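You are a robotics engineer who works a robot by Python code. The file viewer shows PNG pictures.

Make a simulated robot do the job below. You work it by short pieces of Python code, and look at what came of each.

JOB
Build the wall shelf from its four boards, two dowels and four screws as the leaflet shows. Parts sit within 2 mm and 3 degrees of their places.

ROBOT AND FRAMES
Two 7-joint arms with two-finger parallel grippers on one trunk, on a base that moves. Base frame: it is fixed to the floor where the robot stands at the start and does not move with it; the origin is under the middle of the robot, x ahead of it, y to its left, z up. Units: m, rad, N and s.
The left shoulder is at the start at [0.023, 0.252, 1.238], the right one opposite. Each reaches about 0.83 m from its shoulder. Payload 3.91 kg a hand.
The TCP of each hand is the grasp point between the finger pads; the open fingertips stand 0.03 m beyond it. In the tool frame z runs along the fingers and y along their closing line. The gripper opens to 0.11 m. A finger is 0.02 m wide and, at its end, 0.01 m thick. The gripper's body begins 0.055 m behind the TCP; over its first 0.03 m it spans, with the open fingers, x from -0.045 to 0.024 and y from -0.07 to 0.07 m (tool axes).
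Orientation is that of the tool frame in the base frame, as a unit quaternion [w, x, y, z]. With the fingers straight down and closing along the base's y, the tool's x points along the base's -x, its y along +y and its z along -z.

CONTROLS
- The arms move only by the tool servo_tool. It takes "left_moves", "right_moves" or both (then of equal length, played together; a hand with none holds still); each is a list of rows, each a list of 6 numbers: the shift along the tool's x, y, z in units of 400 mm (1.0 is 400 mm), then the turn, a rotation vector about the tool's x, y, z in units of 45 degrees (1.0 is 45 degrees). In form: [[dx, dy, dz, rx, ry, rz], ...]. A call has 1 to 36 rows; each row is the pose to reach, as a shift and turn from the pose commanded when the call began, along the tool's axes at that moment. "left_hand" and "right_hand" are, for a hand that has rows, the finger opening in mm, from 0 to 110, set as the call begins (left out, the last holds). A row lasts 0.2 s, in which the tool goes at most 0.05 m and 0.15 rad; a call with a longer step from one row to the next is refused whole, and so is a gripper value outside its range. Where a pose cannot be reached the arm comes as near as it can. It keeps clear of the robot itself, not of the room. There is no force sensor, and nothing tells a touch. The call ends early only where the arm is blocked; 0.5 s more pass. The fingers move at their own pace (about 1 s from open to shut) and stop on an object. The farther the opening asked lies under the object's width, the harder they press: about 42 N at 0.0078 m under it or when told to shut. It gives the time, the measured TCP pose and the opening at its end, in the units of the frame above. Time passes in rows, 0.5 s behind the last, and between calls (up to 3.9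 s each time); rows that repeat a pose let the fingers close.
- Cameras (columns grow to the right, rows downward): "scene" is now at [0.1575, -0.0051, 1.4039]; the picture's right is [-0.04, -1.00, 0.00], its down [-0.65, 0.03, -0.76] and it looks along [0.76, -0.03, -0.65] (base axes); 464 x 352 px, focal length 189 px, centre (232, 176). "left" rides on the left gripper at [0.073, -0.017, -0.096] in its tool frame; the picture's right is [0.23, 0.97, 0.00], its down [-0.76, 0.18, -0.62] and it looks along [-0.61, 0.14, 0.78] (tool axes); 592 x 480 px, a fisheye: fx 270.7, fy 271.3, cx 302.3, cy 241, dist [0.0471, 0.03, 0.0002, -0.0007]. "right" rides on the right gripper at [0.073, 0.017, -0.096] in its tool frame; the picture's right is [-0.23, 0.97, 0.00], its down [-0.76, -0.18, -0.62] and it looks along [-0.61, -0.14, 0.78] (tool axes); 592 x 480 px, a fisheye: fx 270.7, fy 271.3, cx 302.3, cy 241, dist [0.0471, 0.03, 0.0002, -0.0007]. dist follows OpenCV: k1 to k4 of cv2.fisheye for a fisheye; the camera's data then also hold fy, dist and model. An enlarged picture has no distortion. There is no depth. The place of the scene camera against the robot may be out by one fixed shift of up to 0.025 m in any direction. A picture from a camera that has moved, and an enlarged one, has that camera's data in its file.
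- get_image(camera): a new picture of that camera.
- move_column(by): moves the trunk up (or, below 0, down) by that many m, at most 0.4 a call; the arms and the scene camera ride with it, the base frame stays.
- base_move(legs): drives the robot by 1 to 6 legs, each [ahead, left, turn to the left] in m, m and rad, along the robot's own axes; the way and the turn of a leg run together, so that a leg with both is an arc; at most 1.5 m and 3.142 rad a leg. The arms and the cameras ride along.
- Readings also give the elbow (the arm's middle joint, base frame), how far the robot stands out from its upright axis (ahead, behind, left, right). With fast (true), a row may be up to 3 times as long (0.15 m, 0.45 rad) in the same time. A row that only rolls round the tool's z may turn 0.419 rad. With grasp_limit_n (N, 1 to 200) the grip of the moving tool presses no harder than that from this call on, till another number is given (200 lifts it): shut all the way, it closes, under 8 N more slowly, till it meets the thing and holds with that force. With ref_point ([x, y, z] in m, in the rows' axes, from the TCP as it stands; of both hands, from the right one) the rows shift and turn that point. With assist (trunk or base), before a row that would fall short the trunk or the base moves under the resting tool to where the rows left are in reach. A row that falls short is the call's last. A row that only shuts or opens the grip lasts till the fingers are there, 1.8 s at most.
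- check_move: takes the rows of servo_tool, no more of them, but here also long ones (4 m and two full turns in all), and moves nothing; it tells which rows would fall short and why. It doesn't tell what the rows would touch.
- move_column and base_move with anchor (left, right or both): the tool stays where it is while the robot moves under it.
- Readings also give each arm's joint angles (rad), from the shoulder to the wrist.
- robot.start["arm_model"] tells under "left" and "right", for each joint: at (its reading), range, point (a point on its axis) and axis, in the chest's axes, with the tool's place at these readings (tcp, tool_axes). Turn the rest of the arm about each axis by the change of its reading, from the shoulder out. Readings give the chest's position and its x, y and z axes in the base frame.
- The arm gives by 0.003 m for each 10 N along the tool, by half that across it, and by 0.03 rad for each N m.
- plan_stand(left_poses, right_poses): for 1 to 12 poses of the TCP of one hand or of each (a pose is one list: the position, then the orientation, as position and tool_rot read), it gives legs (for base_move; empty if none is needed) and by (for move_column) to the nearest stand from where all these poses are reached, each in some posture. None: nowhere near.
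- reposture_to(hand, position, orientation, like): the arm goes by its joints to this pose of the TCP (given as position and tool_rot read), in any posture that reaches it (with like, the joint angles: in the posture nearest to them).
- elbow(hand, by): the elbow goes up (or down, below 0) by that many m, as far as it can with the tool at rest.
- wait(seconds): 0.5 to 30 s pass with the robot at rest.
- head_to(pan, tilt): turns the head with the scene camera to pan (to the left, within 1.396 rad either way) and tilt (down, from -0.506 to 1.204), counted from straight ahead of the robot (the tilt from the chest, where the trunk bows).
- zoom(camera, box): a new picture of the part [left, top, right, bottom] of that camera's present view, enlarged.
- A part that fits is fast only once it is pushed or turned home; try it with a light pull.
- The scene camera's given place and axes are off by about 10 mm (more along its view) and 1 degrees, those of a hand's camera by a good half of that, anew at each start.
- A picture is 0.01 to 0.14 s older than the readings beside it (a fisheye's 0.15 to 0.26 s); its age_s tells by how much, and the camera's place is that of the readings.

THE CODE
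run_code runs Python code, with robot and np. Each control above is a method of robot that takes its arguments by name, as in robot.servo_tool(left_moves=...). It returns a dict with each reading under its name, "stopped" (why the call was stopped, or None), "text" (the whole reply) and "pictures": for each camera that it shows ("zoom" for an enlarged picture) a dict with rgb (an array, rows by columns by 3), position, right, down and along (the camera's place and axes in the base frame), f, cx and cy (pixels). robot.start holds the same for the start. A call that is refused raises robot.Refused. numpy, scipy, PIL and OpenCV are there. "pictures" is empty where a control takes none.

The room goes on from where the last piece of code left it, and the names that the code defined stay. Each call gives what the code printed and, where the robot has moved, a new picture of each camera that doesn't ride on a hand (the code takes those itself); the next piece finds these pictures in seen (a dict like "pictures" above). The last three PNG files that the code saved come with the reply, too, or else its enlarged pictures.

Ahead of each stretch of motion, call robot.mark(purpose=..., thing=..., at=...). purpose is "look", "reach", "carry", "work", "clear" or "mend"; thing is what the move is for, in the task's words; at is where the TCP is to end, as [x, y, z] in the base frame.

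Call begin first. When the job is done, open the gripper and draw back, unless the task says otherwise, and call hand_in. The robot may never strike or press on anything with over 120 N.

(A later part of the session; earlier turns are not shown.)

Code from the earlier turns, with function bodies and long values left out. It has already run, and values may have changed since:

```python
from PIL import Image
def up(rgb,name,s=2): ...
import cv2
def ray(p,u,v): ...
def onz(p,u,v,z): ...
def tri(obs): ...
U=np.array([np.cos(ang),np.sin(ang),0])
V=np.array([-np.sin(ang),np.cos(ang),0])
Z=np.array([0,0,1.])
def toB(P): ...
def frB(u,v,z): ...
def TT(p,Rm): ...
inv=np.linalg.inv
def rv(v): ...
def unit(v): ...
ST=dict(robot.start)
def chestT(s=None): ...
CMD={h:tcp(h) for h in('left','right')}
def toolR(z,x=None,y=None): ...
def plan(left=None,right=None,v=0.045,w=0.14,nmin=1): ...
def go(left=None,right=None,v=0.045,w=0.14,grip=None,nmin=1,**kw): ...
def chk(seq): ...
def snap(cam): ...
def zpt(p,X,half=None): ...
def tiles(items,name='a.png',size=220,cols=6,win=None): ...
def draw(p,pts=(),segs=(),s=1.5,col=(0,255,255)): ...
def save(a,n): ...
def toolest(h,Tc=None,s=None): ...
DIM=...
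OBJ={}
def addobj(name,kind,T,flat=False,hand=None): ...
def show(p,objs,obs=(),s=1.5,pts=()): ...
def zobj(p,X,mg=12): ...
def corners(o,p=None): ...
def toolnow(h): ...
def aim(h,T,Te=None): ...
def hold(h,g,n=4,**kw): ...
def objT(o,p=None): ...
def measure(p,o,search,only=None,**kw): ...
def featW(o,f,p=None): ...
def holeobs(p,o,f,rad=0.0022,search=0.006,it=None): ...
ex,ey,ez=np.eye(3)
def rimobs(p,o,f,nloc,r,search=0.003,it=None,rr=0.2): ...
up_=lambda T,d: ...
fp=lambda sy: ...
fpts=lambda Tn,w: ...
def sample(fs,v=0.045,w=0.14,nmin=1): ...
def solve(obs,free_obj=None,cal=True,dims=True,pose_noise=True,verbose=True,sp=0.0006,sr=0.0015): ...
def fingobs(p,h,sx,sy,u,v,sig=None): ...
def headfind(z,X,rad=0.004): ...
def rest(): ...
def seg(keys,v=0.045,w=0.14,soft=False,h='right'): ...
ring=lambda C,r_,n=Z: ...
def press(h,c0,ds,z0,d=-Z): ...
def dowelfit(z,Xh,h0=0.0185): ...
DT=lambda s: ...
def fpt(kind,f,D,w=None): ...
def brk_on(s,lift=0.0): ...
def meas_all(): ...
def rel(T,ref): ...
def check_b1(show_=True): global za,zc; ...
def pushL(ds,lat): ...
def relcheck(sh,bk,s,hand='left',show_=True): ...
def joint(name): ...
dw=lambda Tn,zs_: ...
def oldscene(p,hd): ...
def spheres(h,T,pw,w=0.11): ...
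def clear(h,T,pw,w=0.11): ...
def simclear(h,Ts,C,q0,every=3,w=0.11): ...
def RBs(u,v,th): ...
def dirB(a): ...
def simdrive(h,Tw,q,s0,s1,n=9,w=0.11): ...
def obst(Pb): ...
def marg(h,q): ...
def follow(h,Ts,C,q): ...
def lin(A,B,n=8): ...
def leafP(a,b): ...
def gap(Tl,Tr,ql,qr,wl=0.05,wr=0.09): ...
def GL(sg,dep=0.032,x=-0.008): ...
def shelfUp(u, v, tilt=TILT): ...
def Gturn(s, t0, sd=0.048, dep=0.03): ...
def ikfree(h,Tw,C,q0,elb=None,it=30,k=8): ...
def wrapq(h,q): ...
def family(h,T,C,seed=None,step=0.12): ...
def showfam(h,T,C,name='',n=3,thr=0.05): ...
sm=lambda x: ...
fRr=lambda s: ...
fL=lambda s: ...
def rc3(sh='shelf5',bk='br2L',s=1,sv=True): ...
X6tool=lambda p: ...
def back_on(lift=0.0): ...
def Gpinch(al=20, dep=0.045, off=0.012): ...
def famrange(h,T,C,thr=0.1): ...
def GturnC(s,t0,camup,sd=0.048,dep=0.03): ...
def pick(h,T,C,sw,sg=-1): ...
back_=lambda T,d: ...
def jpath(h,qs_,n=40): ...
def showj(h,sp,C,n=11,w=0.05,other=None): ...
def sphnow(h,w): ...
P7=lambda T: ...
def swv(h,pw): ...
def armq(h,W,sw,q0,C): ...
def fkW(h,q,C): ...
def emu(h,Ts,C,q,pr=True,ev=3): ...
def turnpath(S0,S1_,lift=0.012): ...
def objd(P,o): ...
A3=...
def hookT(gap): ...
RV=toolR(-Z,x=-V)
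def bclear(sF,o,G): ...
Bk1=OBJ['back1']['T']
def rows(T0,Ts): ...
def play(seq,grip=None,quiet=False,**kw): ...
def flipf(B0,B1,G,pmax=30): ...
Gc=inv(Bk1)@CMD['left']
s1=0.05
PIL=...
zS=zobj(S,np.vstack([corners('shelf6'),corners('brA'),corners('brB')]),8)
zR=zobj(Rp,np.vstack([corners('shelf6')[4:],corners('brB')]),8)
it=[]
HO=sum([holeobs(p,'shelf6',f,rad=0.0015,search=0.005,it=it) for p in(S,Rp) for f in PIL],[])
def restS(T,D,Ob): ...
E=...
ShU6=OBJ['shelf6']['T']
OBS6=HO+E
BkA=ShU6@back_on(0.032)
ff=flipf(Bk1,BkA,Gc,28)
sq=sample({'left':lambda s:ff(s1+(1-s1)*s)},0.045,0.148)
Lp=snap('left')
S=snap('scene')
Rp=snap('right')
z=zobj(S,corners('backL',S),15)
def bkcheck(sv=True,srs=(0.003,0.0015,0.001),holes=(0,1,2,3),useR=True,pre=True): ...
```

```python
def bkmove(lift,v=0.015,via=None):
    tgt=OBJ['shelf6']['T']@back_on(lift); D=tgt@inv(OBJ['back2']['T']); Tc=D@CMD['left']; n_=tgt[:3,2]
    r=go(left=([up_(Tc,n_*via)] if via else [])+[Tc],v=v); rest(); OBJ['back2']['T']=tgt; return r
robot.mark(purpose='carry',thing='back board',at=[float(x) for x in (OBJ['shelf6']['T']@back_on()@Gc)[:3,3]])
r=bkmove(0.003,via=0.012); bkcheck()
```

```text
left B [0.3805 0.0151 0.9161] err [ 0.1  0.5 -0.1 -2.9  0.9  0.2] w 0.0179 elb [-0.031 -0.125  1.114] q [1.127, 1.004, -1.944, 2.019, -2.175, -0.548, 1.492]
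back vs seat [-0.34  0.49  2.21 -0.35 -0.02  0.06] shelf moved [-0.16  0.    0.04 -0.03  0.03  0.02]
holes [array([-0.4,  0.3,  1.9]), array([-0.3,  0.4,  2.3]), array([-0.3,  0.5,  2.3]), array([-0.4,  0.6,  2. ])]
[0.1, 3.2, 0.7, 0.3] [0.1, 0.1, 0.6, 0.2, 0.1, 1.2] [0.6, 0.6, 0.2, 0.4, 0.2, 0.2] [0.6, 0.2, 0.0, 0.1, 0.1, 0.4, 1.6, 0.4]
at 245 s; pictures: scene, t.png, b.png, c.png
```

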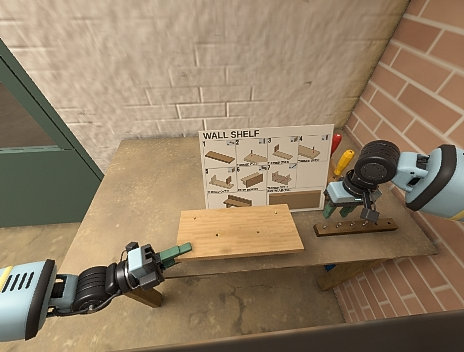

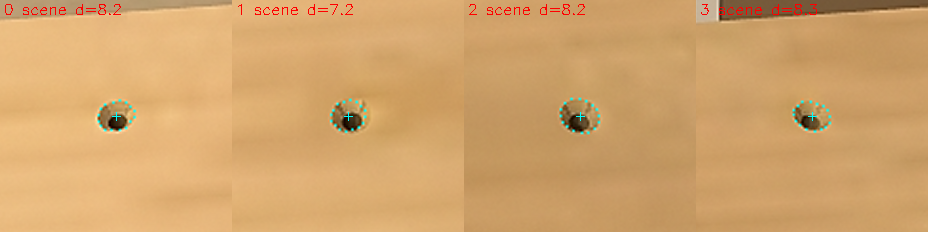

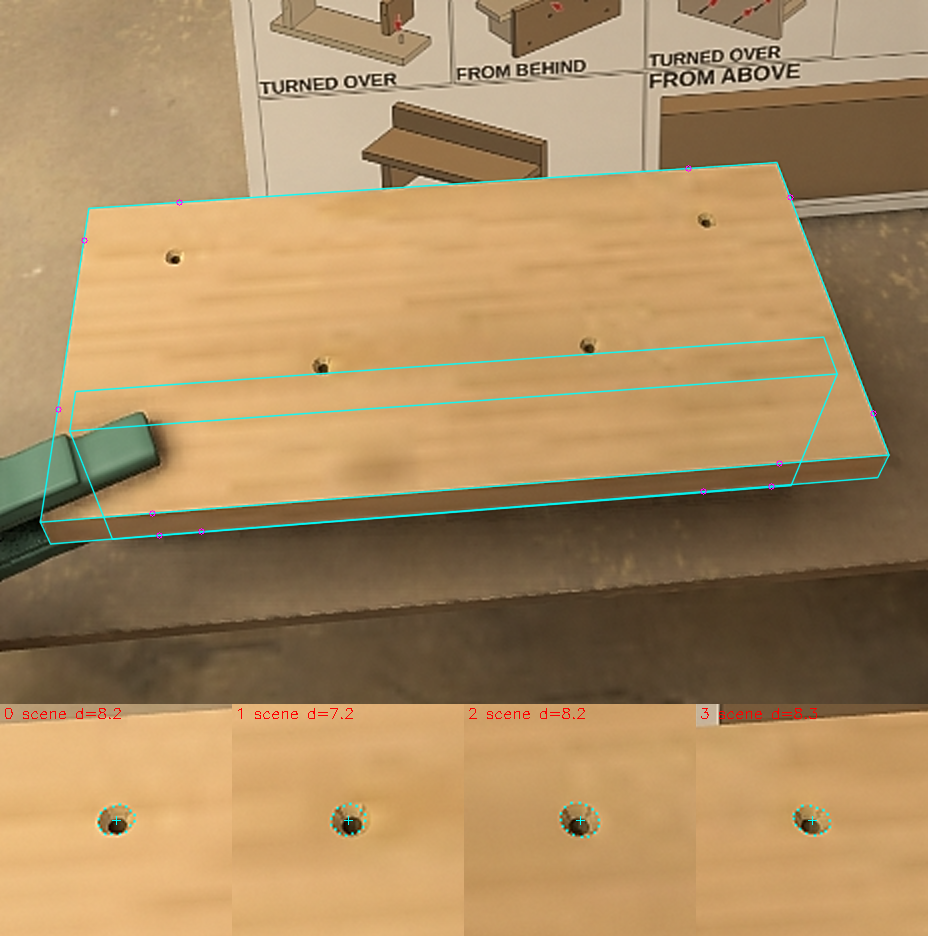

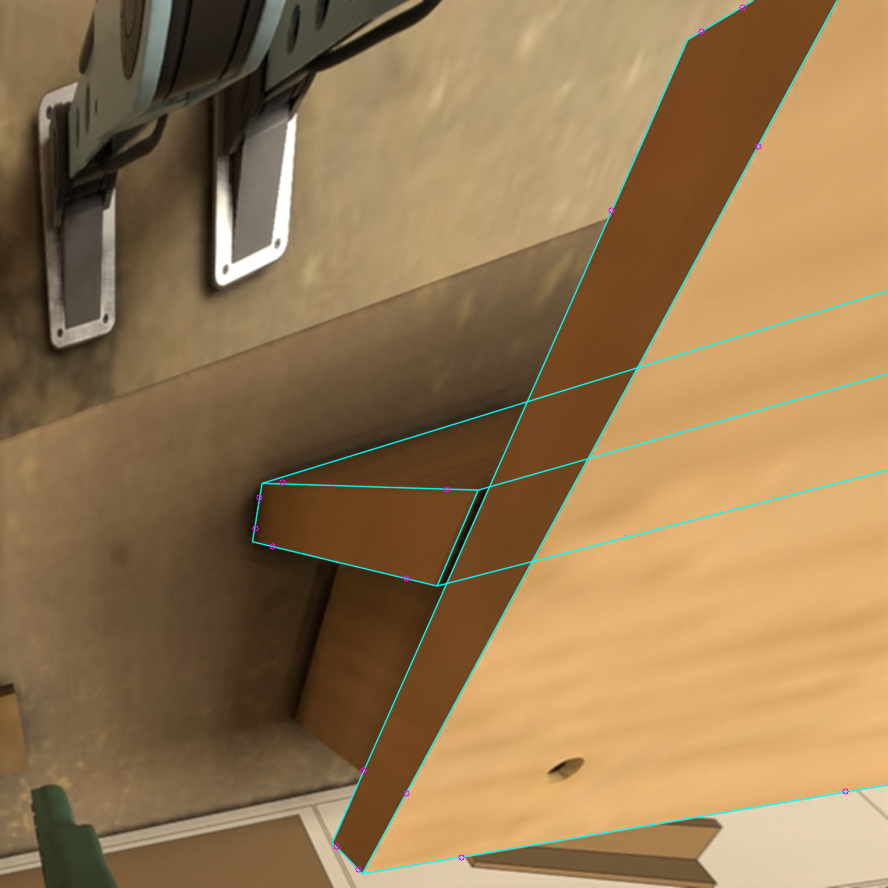

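```python
seat=OBJ['shelf6']['T']@back_on(); hp=np.array([-0.15,-0.05,0])
tgt=seat@TT([0,0,-0.0005],np.eye(3))@TT(hp,rv(ey*np.radians(0.3)-ex*np.radians(0.15)))@TT(-hp,np.eye(3))
Tc=tgt@inv(OBJ['back2']['T'])@CMD['left']; mid_=seat@TT([0,0,0.0012],np.eye(3))@inv(OBJ['back2']['T'])@CMD['left']
r=play({'left':[mid_,lin(mid_,Tc,2)[0],Tc]}); rest(); OBJ['back2']['T']=seat.copy(); bkcheck(holes=(0,2,3),srs=(0.0015,0.001))
Lp=snap('left'); z=zpt(Lp,ShU6[:3,:3]@np.array([-.15,0.05,-0.02])+ShU6[:3,3],70); up(z['rgb'],'a.png',1.6)
```

```text
left B [0.3815 0.0153 0.9133] err [ 1.1  1.1 -0.  -0.6 -6.8  2. ] w 0.0179 elb [-0.032 -0.126  1.107] q [1.119, 0.998, -1.941, 2.012, -2.176, -0.555, 1.48]
back vs seat [ 0.03  0.3   0.25  0.3  -0.07  0.11] shelf moved [-0.05  0.05 -0.02 -0.09 -0.   -0.01]
holes [array([-0. ,  0.1,  0.3]), array([0.1, 0.2, 0.1]), array([0.1, 0.5, 0.2]), array([-0. ,  0.6,  0.6])]
[0.5, 0.5, 0.1] [0.2, 0.2, 0.1, 0.3, 0.2, 3.6] [0.6, 0.4, 0.2, 0.3, 1.1, 0.3] [0.3, 0.2, 0.2, 0.3, 0.4, 1.1, 0.5, 0.6]
at 246 s; pictures: scene, b.png, c.png, a.png
```

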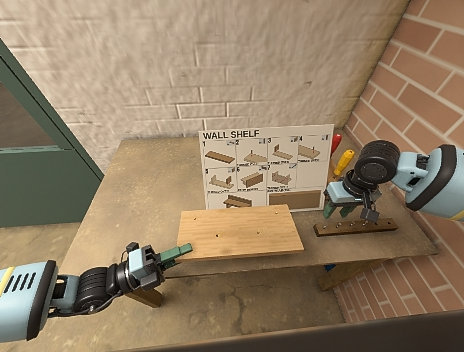

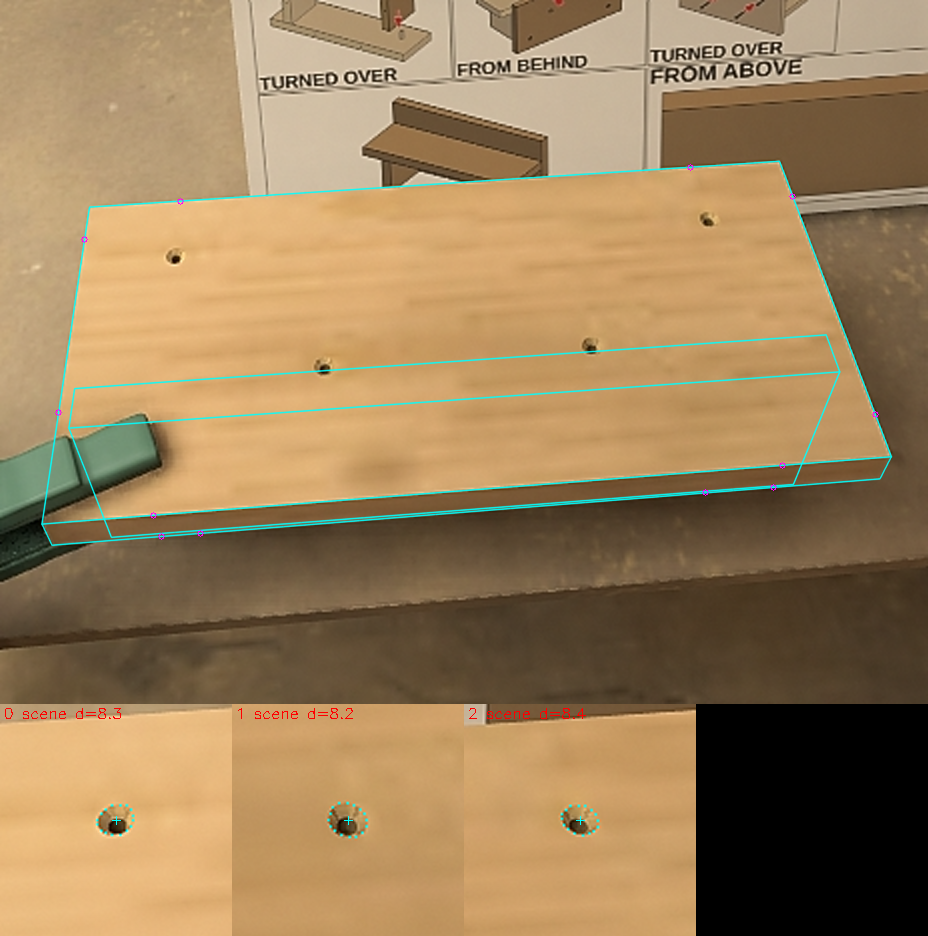

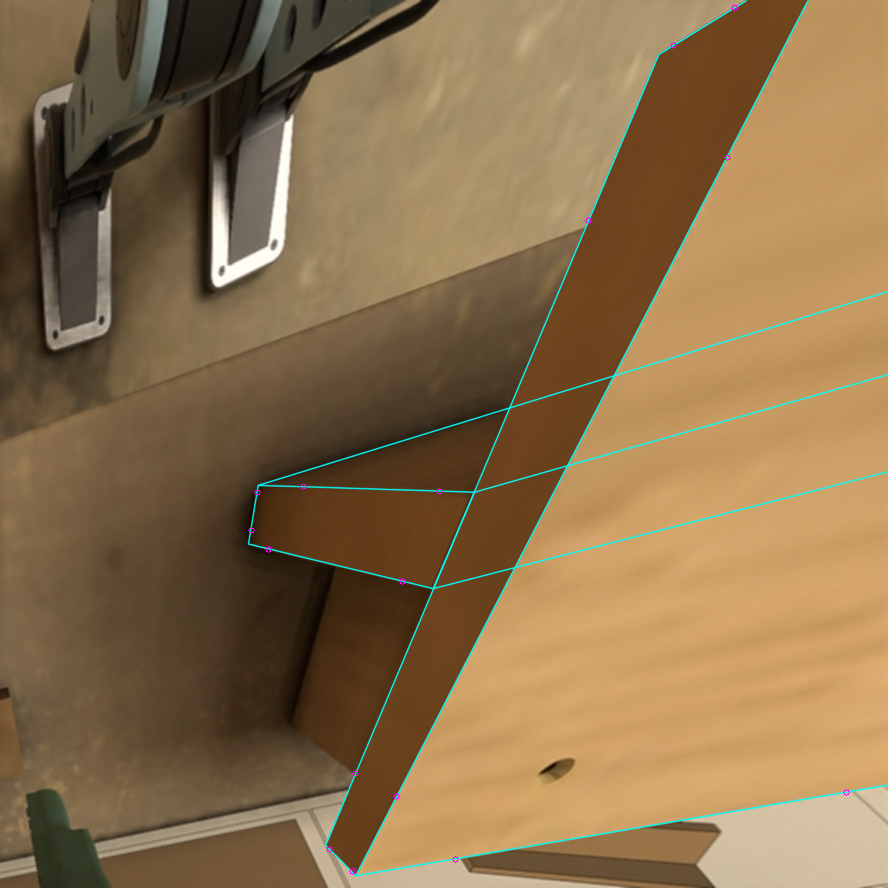

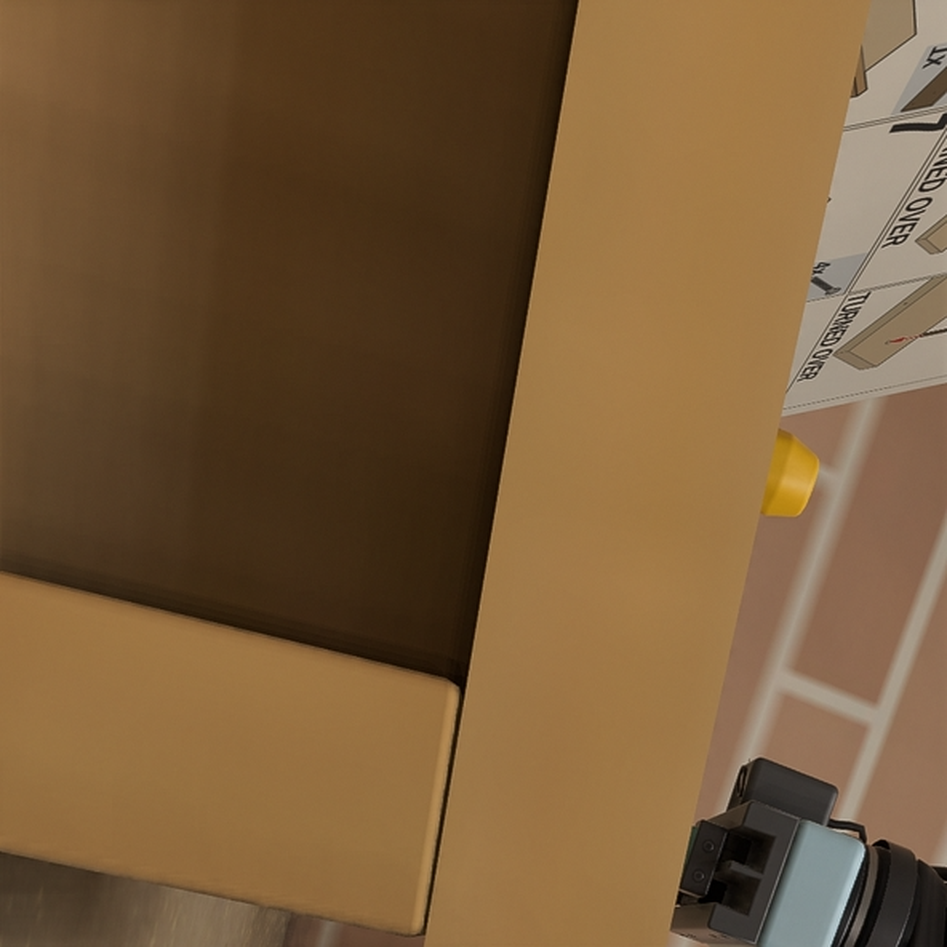

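```python
Rp=snap('right'); S=snap('scene'); SU=[0.819,0.864,0.9087,0.9542]
ims=[];ims2=[]; ZS=[]
for u in SU:
    X=frB(u,0.097,0.836); a=zpt(Rp,X,20); b=zpt(S,X,9); ZS.append((a,b)); ims.append(cv2.resize(a['rgb'],(440,440),interpolation=cv2.INTER_AREA)); ims2.append(cv2.resize(b['rgb'],(440,334)))
save(np.vstack([np.hstack(ims[:2]),np.hstack(ims[2:])]),'a.png'); save(np.vstack([np.hstack(ims2[:2]),np.hstack(ims2[2:])]),'b.png')
```

```text
at 246 s; pictures: a.png, b.png
```

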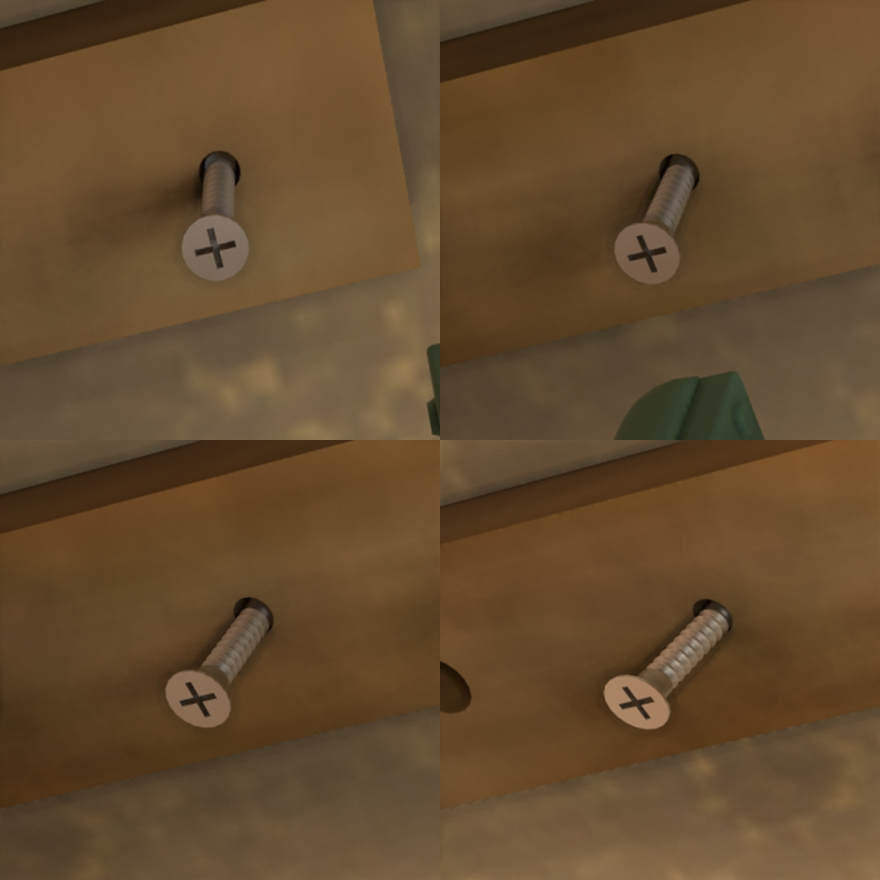

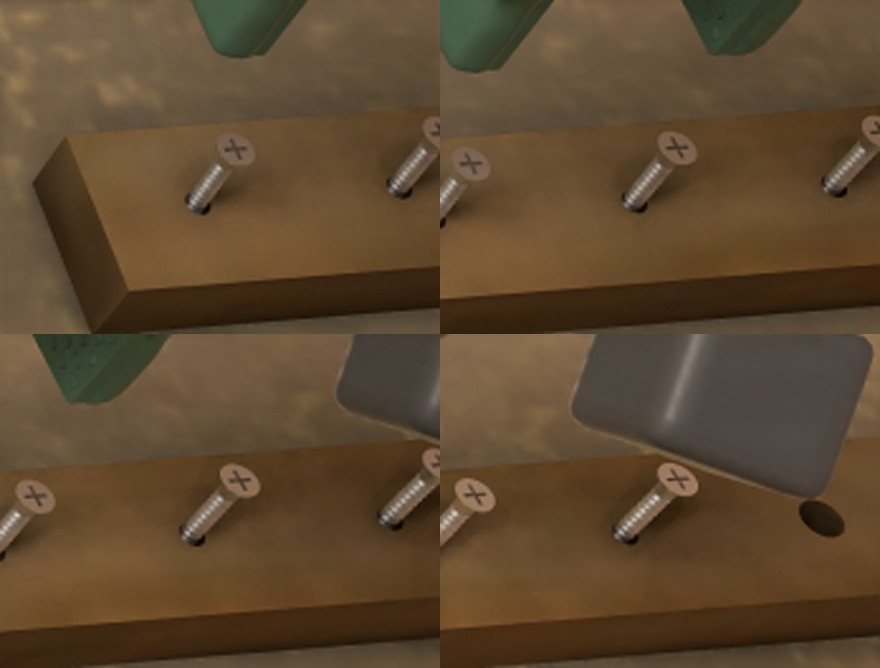

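```python
hr=[(215,247),(207,254),(198,259),(197,262)]; orr=[(220,170),(239,173),(253,176),(273,177)]; hs=[(236,150),(237,148),(240,147),(238,146)]; os_=[(198,206),(195,203),(193,202),(186,201)]
HEAD=[];RHOLE=[]
for (a,b),h1,o1,h2,o2 in zip(ZS,hr,orr,hs,os_):
    ka=592/440; kb=464/440
    Xh,e1=tri([(a,h1[0]*ka,h1[1]*ka),(b,h2[0]*kb,h2[1]*kb)]); Xo,e2=tri([(a,o1[0]*ka,o1[1]*ka),(b,o2[0]*kb,o2[1]*kb)])
    H_=onz(a,h1[0]*ka,h1[1]*ka,0.8445); O_=onz(a,o1[0]*ka,o1[1]*ka,0.8235); HEAD.append(H_); RHOLE.append(O_)
    print(toB(Xh).round(4),e1,toB(Xo).round(4),e2,'|',toB(H_).round(4),toB(O_).round(4),((toB(H_)-toB(O_))*1000).round(1))
```

```text
[0.8194 0.0969 0.8437] [0.0, 0.0] [0.8189 0.0952 0.8212] [0.0001, 0.0001] | [0.8193 0.0966 0.8445] [0.8187 0.0947 0.8235] [ 0.6  2.  21. ]
[0.8652 0.0979 0.8425] [0.0, 0.0] [0.8645 0.0959 0.821 ] [0.0, 0.0] | [0.8645 0.0971 0.8445] [0.8637 0.0952 0.8235] [ 0.9  2.  21. ]
[0.9119 0.0989 0.8406] [0.0001, 0.0001] [0.9111 0.097  0.8189] [0.0, 0.0] | [0.9096 0.0974 0.8445] [0.9087 0.0956 0.8235] [ 0.9  1.8 21. ]
[0.9552 0.098  0.8434] [0.0003, 0.0003] [0.9575 0.0979 0.8177] [0.0003, 0.0003] | [0.9547 0.0977 0.8445] [0.9535 0.096  0.8235] [ 1.1  1.7 21. ]
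at 246 s; pictures: none, as the robot has not moved
```

```python
def holeW(i): return featW('back2',('h',i,1))
NB=OBJ['back2']['T'][:3,2]; print([toB(holeW(i)).round(4) for i in range(4)],NB)
RN=toolR(-NB,x=-V)
for i in(0,1):
    Tt_=TT(holeW(i)+NB*0.037,RN); o=emu('right',lin(CMD['right'],up_(Tt_,0.05),8)+[Tt_],chestT(),ST['right_joint angles'],pr=False); print(o[-1][0].round(2),gap(CMD['left'],Tt_,ST['left_joint angles'],o[-1][0],0.018,0.02)[2:4])
Tg=TT(HEAD[0]*[1,1,0]+Z*0.8605,RV); Tc=aim('right',Tg,toolnow('right'))
robot.mark(purpose='reach',thing='first screw',at=[float(x) for x in Tg[:3,3]])
r=go(right=Tc,v=0.03,grip={'right':22}); rest()
Rp=snap('right'); z=zpt(Rp,HEAD[0]-Z*0.008,45); save(draw(z,pts=[HEAD[0],RHOLE[0]],s=1.5),'a.png')
hf=headfind(z,HEAD[0]); print(hf)
if hf: X=onz(z,*hf,0.8445); print('head in tool',((inv(X6tool(z))@np.r_[X,1])[:3]*1000).round(1))
```

```text
[array([0.4106, 0.1123, 0.911 ]), array([0.4748, 0.0538, 0.918 ]), array([0.5848, 0.054 , 0.9181]), array([0.6488, 0.1128, 0.9111])] [0.0498 0.1079 0.9929]
[ 1.37 -0.02 -1.36  1.35  1.24 -1.71  1.33] (np.float64(0.064), (np.int64(28), np.int64(28)))
[ 1.31  0.2  -1.36  1.77  1.26 -1.76  1.51] (np.float64(0.039), (np.int64(28), np.int64(28)))
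right B [0.8191 0.0973 0.8609] err [-0.   1.1 -0.4 -1.   7.1 -3.3] w 0.0222 elb [ 1.017 -0.124  1.13 ] q [1.063, 1.084, -1.283, 1.899, 1.152, -1.346, 0.831]
None
at 248 s; pictures: scene, a.png
```

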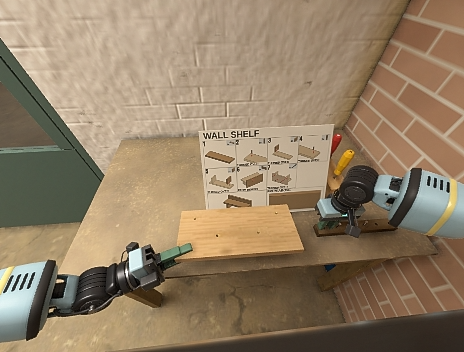

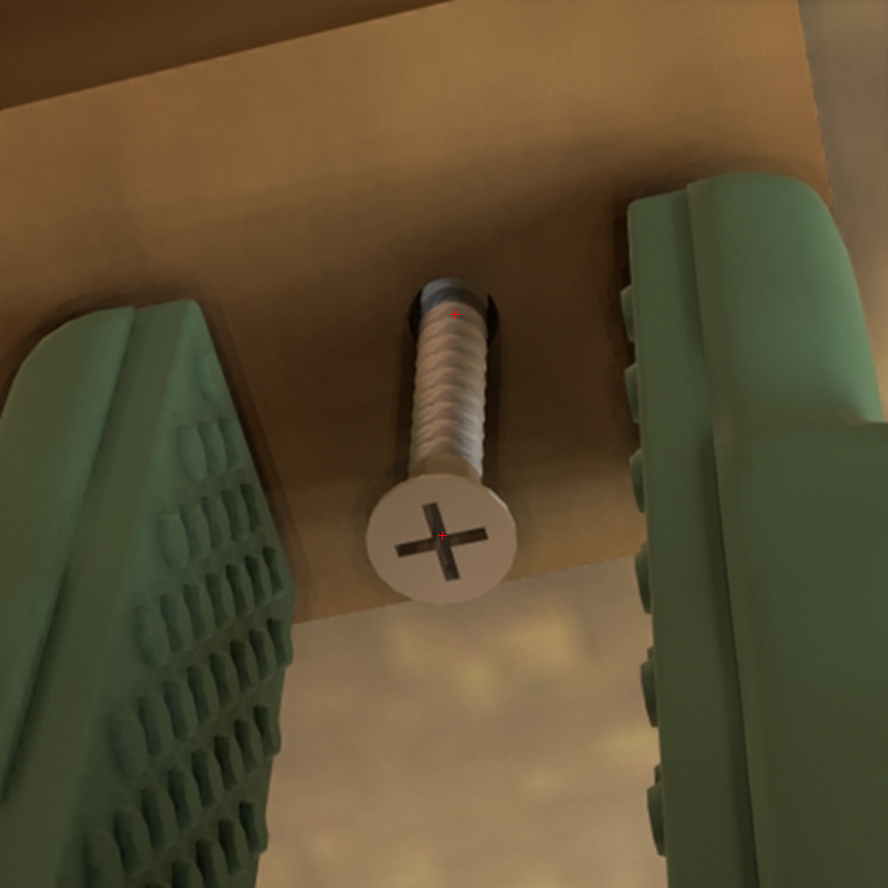

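```python
X=onz(z,442/1.5,540/1.5,0.8445); print('head in tool',((inv(X6tool(z))@np.r_[X,1])[:3]*1000).round(1))
r=hold('right',0,1,grasp_limit_n=15); rest()
Rp=snap('right'); z=zpt(Rp,HEAD[0]-Z*0.008,45); up(z['rgb'],'a.png',1.5)
if 0.004<ST['right_width']<0.009:
    c0=CMD['right']; ax_=unit(Z+V*0.05+U*0.015)
    robot.mark(purpose='carry',thing='first screw',at=[float(x) for x in holeW(0)+NB*0.036])
    r=go(right=[up_(c0,ax_*0.028),up_(c0,ax_*0.06)],v=0.025); rest()
    Rp=snap('right'); Tn=X6tool(Rp); Xm=Tn[:3,3]+Tn[:3,2]*0.036; z=zpt(Rp,Xm,45); up(z['rgb'],'b.png',1.5); S=snap('scene'); zs=zpt(S,Xm,14); up(zs['rgb'],'c.png',2)
```

```text
head in tool [-0.1 -0.2 15.7]
right B [0.8194 0.0976 0.8609] err [ 0.4  1.2 -0.4 -1.   7.1 -5. ] w 0.0064 elb [ 1.02  -0.126  1.127] q [1.063, 1.084, -1.281, 1.899, 1.152, -1.347, 0.831]
right B [0.8202 0.1001 0.9236] err [ 0.1  0.8  2.4 -1.   7.1 -5. ] w 0.0064 elb [ 1.03  -0.128  1.151] q [1.143, 1.133, -1.213, 1.986, 1.246, -1.471, 0.84]
at 252 s; pictures: scene, a.png, b.png, c.png
```

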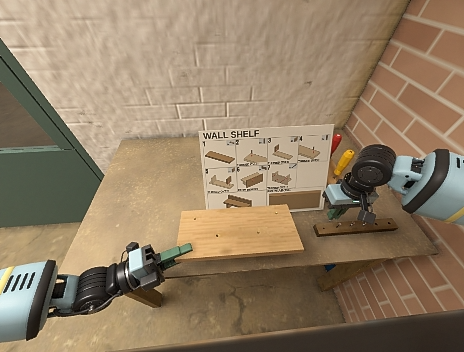

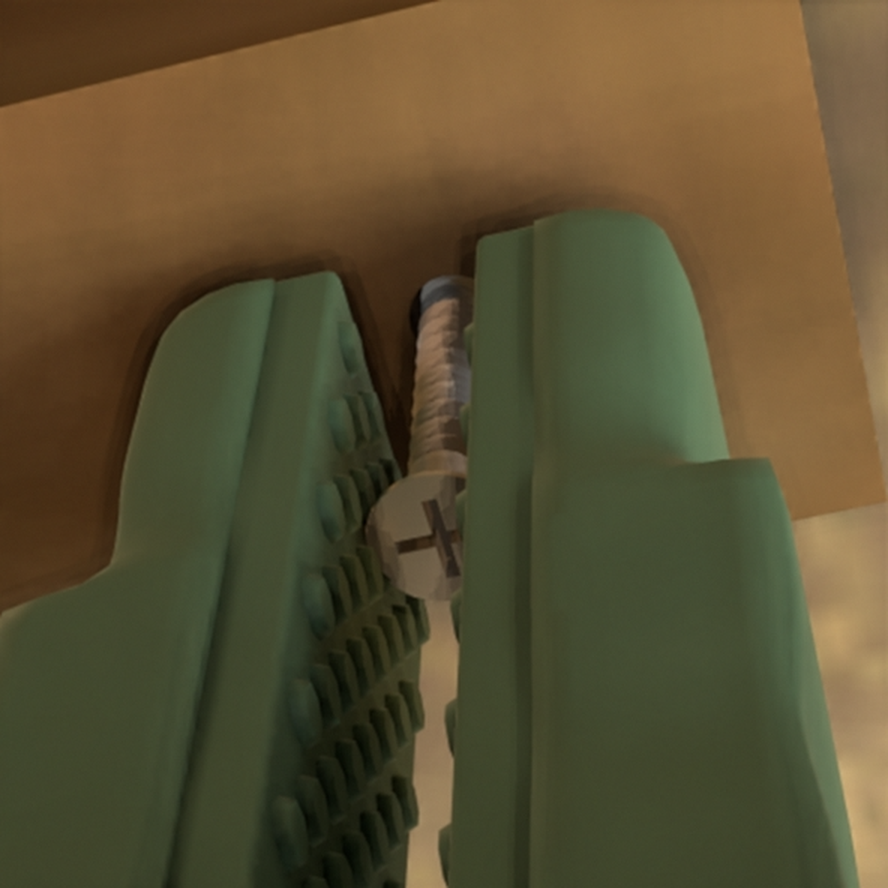

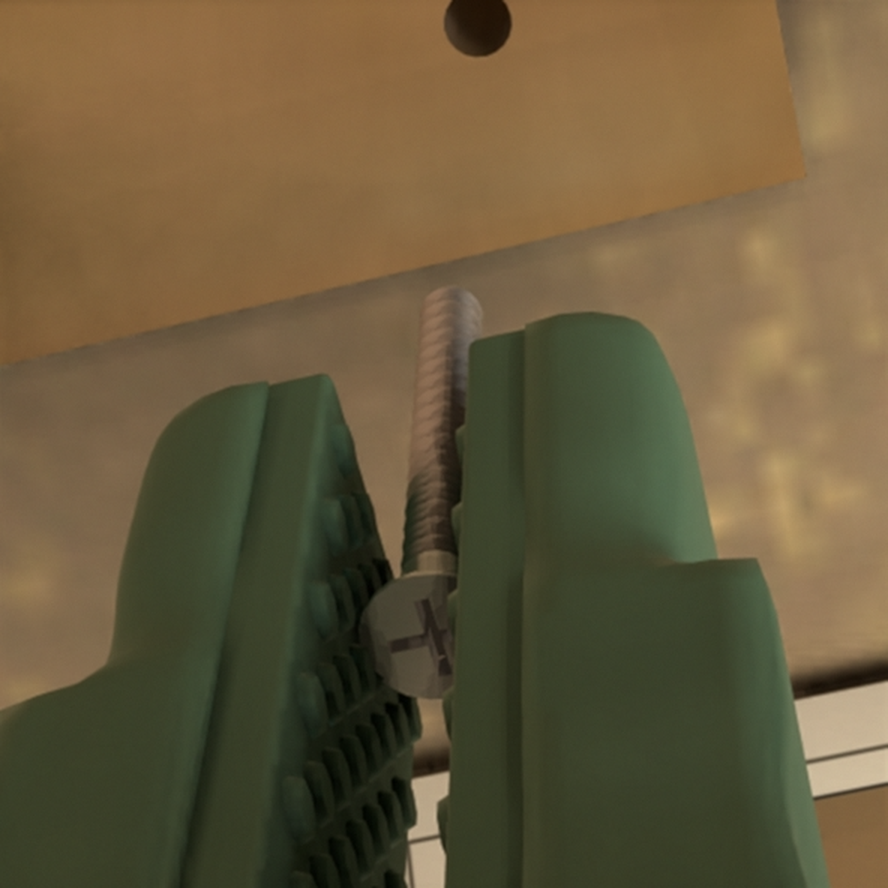

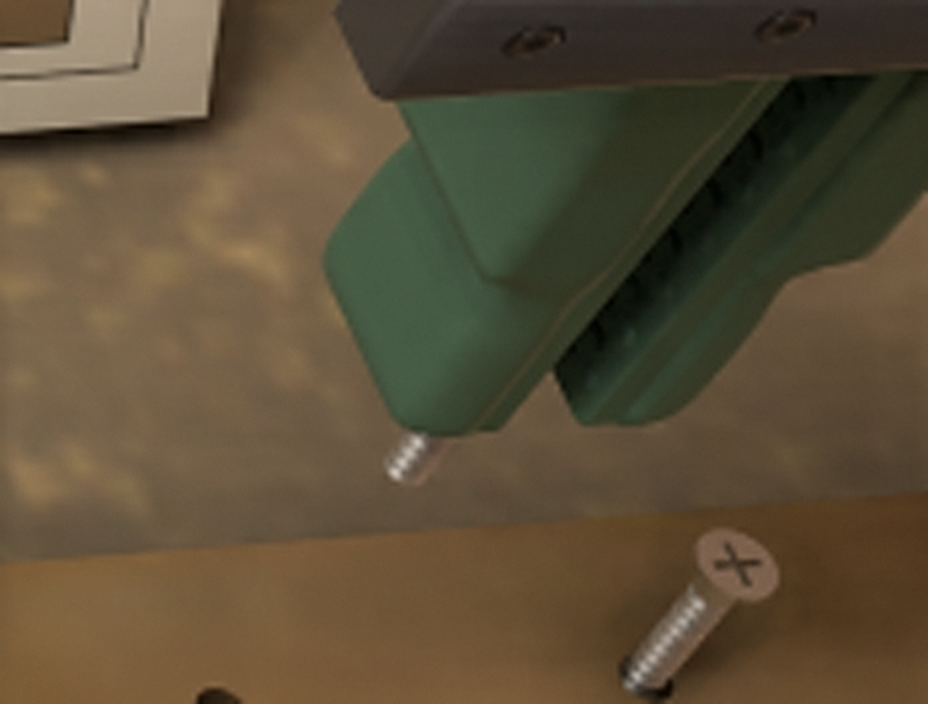

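```python
Xe,e_=tri([(z,452/1.5,317/1.5),(zs,406/2,466/2)]); Ti=inv(Tn); print((Ti@np.r_[Xe,1])[:3]*1000,e_)
def onplane(p,u,v,P0,n): o_,d_=ray(p,u,v); return o_+d_*((P0-o_)@n)/(d_@n)
def intool(p,u,v,zt): T=X6tool(p); X=onplane(p,u,v,T[:3,3]+T[:3,2]*zt,T[:3,2]); return (inv(T)@np.r_[X,1])[:3]
print(intool(z,432/1.5,635/1.5,0.0157)*1000,[(intool(z,452/1.5,317/1.5,zt)*1000).round(1) for zt in(0.048,0.050,0.052,0.054)])
Th=TT(holeW(0)+NB*0.068,rv(U*np.radians(3))@RN)
cR=CMD['right']; kk=[cR,TT(frB(0.79,0.10,0.985),cR[:3,:3]),TT(frB(0.68,0.11,1.005),RN),TT(frB(0.47,0.12,1.0),Th[:3,:3]),Th]
sq=plan(right=kk[1:]); print([toB(T[:3,3]+T[:3,2]*0.056)[[0,2]].round(3).tolist() for T in sq['right']]); chk(sq)
```

```text
[ 2.5207  0.3309 51.9962] [0.0008, 0.0008]
[ 0.4452 -0.0716 15.7   ] [array([ 3.4,  0.9, 48. ]), array([ 2.6,  0.6, 50. ]), array([ 1.7,  0.4, 52. ]), array([ 0.8,  0.1, 54. ])]
[[0.814, 0.881], [0.8, 0.914], [0.768, 0.943], [0.724, 0.948], [0.68, 0.949], [0.636, 0.955], [0.592, 0.958], [0.548, 0.958], [0.504, 0.953], [0.462, 0.941], [0.433, 0.931], [0.417, 0.925], [0.411, 0.923], [0.411, 0.923]]
every row is in reach
at 252 s; pictures: scene
```

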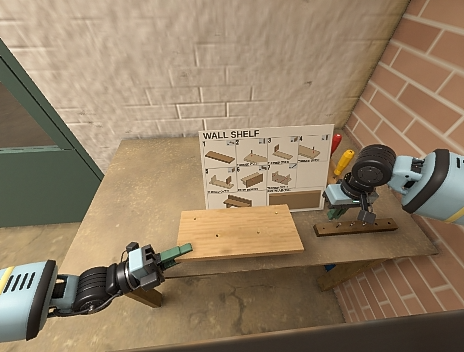

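```python
r=play(sq); rest()
def screwviews(i,half=45):
    Rp=snap('right'); Lp=snap('left'); S=snap('scene'); Tn=X6tool(Rp); Xm=Tn[:3,3]+Tn[:3,2]*0.048
    return zpt(Rp,Xm,half),zpt(Lp,(Xm+holeW(i))/2+Z*0.004,45 if i==0 else 30),zpt(S,holeW(i)+Z*0.01,16),Tn
z,zl,zs,Tn=screwviews(0)
save(draw(z,pts=[holeW(0)],s=1.5),'a.png'); save(draw(zl,segs=[(holeW(0),holeW(0)+NB*0.05)],s=1.5),'b.png'); save(draw(zs,pts=[holeW(0)],s=2),'c.png')
```

```text
right B [0.4086 0.1213 0.9791] err [-1.4  1.6  0.6 -4.9 -3.2 -4.3] w 0.0064 elb [0.704 0.05  1.154] q [1.494, -0.002, -1.436, 1.403, 1.333, -1.667, 1.398]
at 256 s; pictures: scene, a.png, b.png, c.png
```

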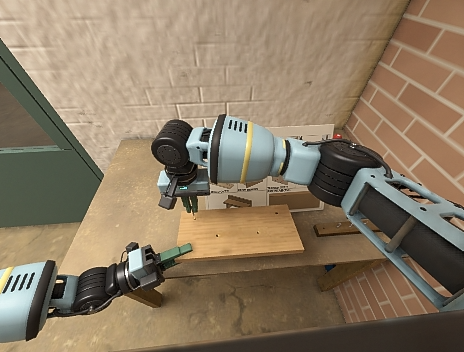

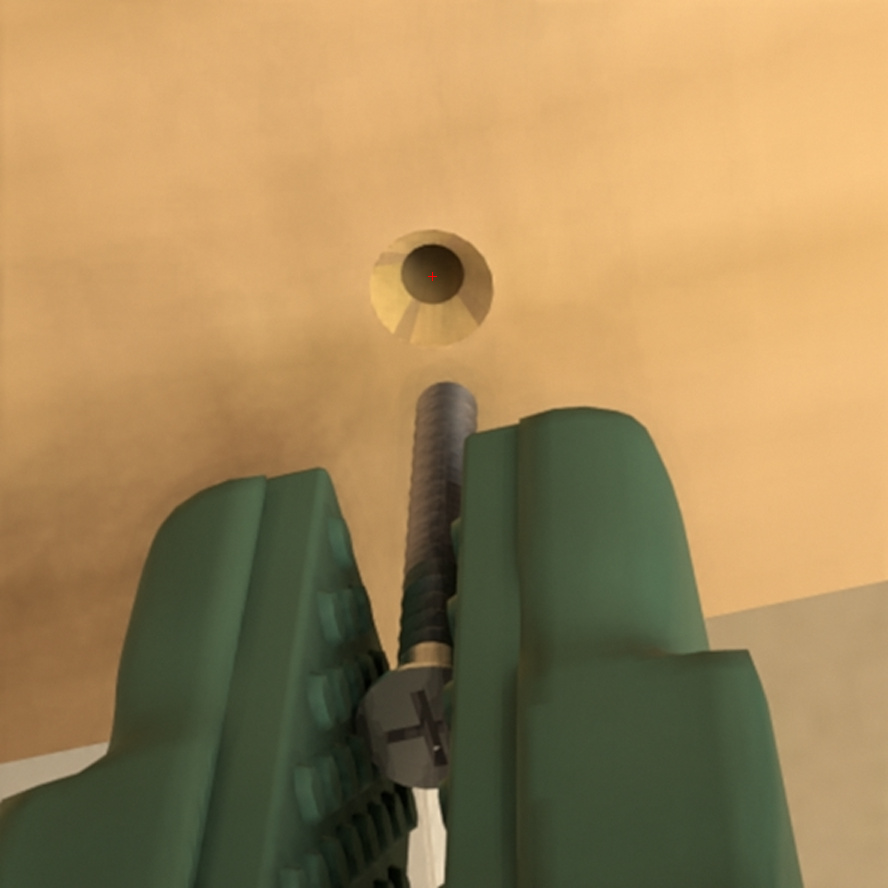

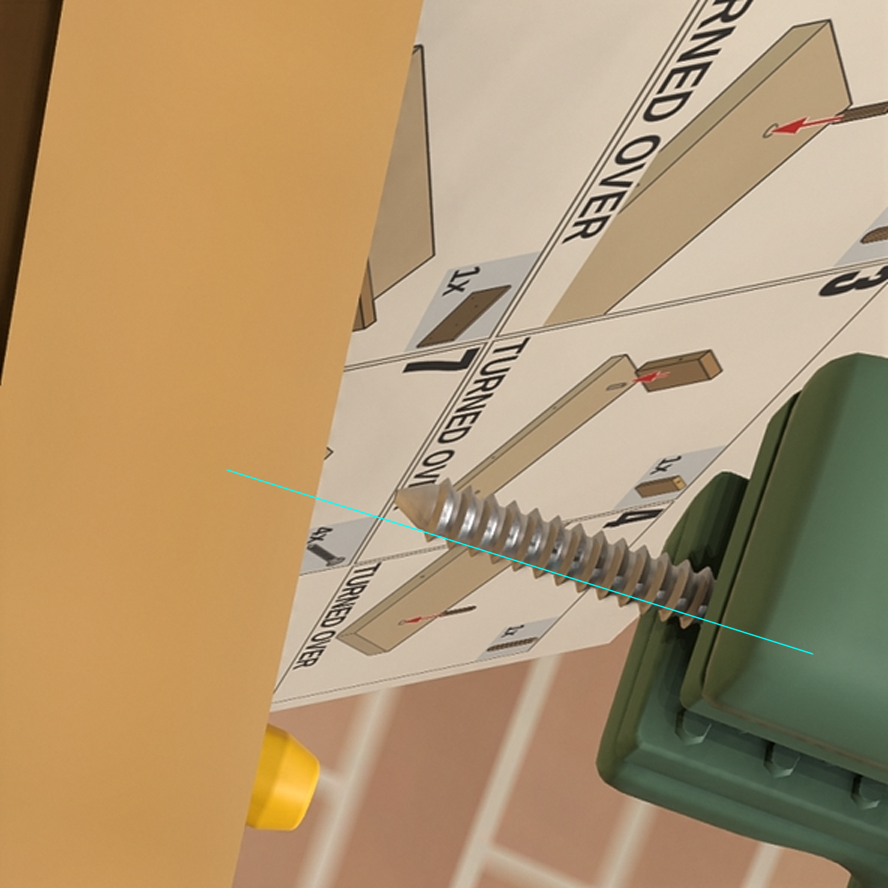

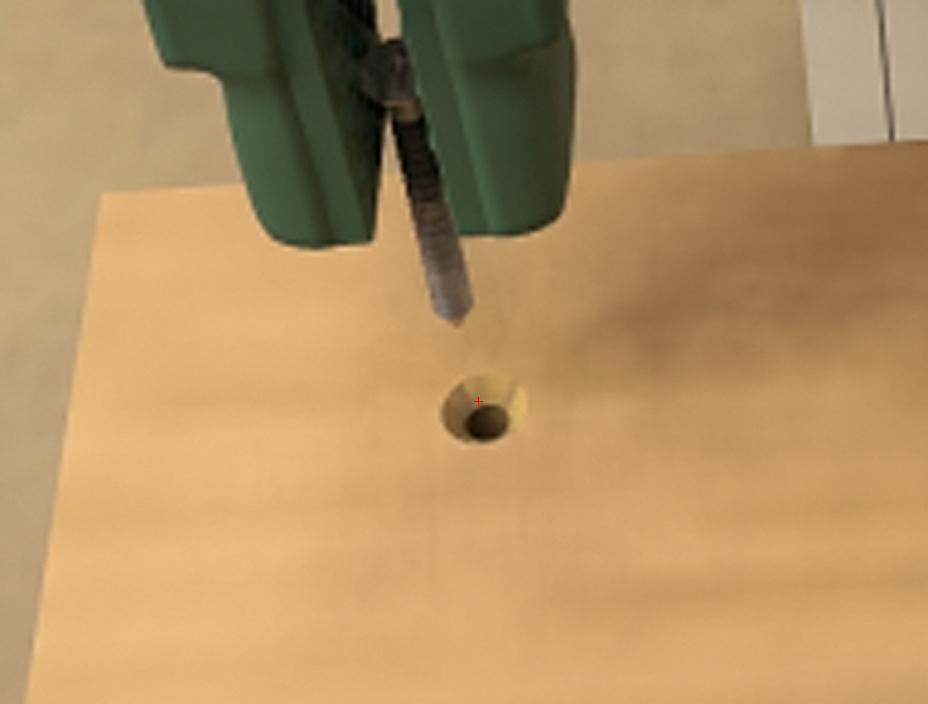

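```python
def lineX(p1,a1,b1,p2,a2,b2):
    o1,d1=ray(p1,*a1); _,d1b=ray(p1,*b1); n1=unit(np.cross(d1,d1b)); o2,d2_=ray(p2,*a2); _,d2b=ray(p2,*b2); n2=unit(np.cross(d2_,d2b))
    A=o1+d1*((o2-o1)@n2)/(d1@n2); B_=o1+d1b*((o2-o1)@n2)/(d1b@n2); return A,B_
k=1/1.5
tip,up1=lineX(zl,(397*k,495*k),(700*k,597*k),z,(427*k,728*k),(447*k,412*k)); axs=unit(up1-tip)
Hh=onplane(z,432*k,288*k,holeW(0),NB); Bi=inv(OBJ['back2']['T'])
print('tip-hole',Bi[:3,:3]@(tip-Hh)*1000,'axis',np.degrees(Bi[:3,:3]@axs)[:2],'hole model diff',Bi[:3,:3]@(Hh-holeW(0))*1000)
Ti=inv(Tn); print('tip in tool',(Ti@np.r_[tip,1])[:3]*1000,'axis in tool',np.degrees(Ti[:3,:3]@axs)[:2],'head',intool(z,427*k,728*k,0.0157)*1000)
o_,d_=ray(z,427*k,728*k); s_=np.linalg.lstsq(np.stack([axs,-d_],1),o_-tip,rcond=None)[0]; print('length',s_[0])
o_,d_=ray(z,447*k,412*k); s_=np.linalg.lstsq(np.stack([axs,-d_],1),o_-tip,rcond=None)[0]; print('last section from tip',s_[0])
print(tri([(zl,397*k,495*k),(zs,457/2,326/2)])[0]-tip, onplane(zs,484/2,409/2,holeW(0),NB)-Hh)
```

```text
tip-hole [-1.3099  0.4272 13.1685] axis [ 0.7044 -0.4941] hole model diff [ 0.2138  0.7988 -0.    ]
tip in tool [ 2.6     0.6822 54.9569] axis in tool [-2.4651 -0.8676] head [ 0.2496 -0.1185 15.7   ]
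length 0.04035441358460987
last section from tip 0.004700748218295702
[ 0.0001 -0.0007 -0.0004] [-0.0004 -0.0017  0.0002]
at 256 s; pictures: none, as the robot has not moved
```

```python
def alignrot(a,b): c=np.cross(a,b); return rv(unit(c)*np.arcsin(np.linalg.norm(c))) if np.linalg.norm(c)>1e-9 else np.eye(3)
def screwto(tip,axs,Hh,c0):
    Rr=alignrot(axs,NB); return lambda d:TT(Hh-NB*d,Rr)@TT(-tip,np.eye(3))@c0
fS=screwto(tip,axs,Hh,CMD['right'].copy()); ref0=(intool(z,427*k,728*k,0.0157))
robot.mark(purpose='work',thing='first screw (into its hole)',at=[float(x) for x in fS(0.02)[:3,3]])
r=play({'right':[fS(d) if i>1 else lin(CMD['right'],fS(-0.006),2)[i] for i,d in enumerate((0,0,-0.002,0.002,0.006,0.008))]}); rest()
z,zl,zs,Tn=screwviews(0); up(z['rgb'],'a.png',1.5); save(draw(zl,segs=[(holeW(0),holeW(0)+NB*0.05)],s=1.5),'b.png')
```

```text
right B [0.4105 0.1175 0.9575] err [-0.8 -0.1 -0.  -2.5  2.3 -2.8] w 0.0064 elb [0.702 0.049 1.14 ] q [1.463, -0.005, -1.457, 1.388, 1.312, -1.646, 1.389]
at 258 s; pictures: scene, a.png, b.png
```

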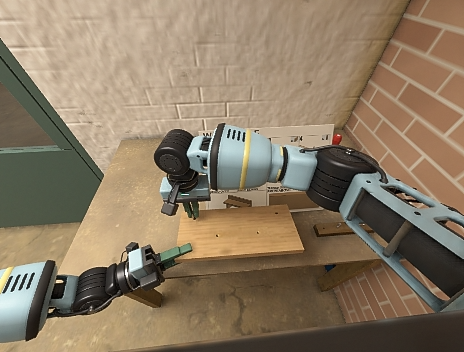

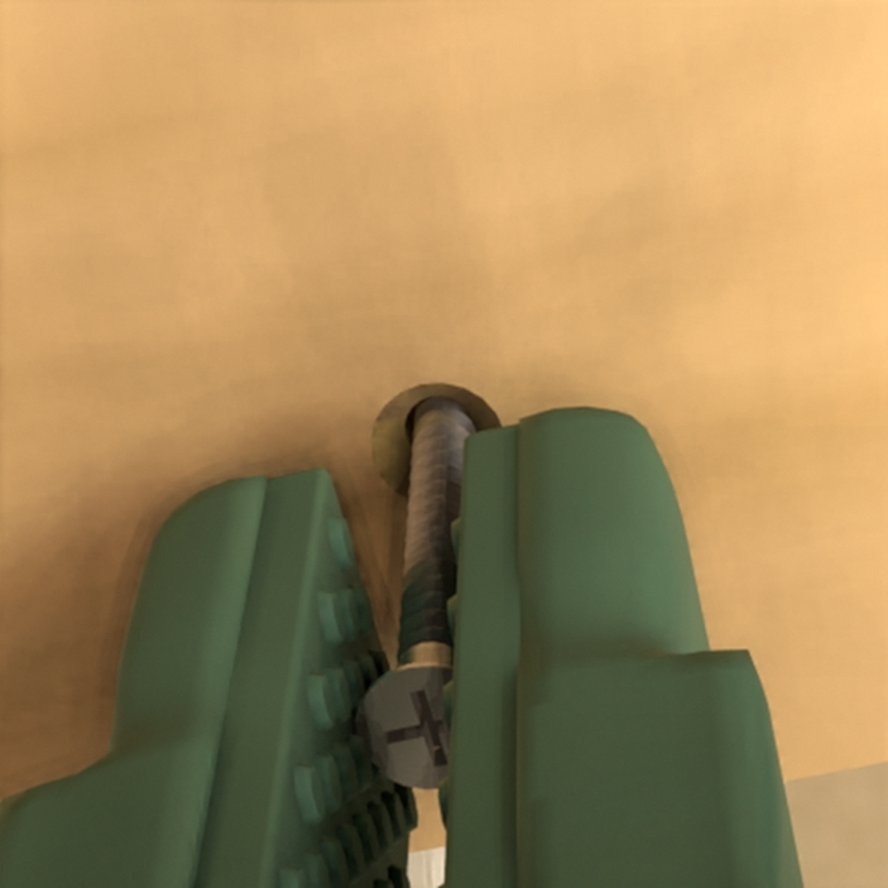

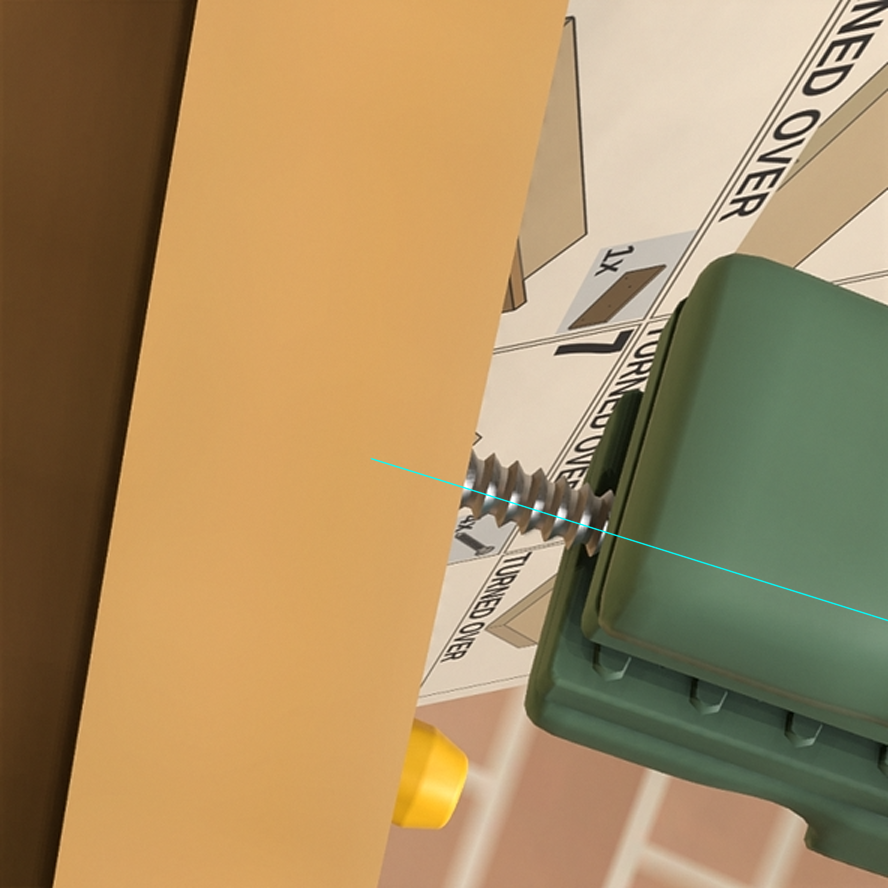

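```python
r=play({'right':[fS(d) for d in(0.012,0.016,0.019,0.021,0.0215)]}); rest()
z,zl,zs,Tn=screwviews(0); up(z['rgb'],'a.png',1.5); save(draw(zl,segs=[(holeW(0),holeW(0)+NB*0.05)],s=1.5),'b.png')
print('TCP above hole',(toolest('right')[:3,3]-Hh)@NB*1000, 'cmd',(CMD['right'][:3,3]-Hh)@NB*1000)
```

```text
right B [0.4106 0.117  0.9457] err [-0.2  0.9  1.6 -0.8  3.4 -2.9] w 0.0064 elb [0.704 0.046 1.133] q [1.442, -0.005, -1.47, 1.379, 1.295, -1.63, 1.384]
TCP above hole 34.54475686686416 cmd 33.349323582260126
at 259 s; pictures: scene, a.png, b.png
```

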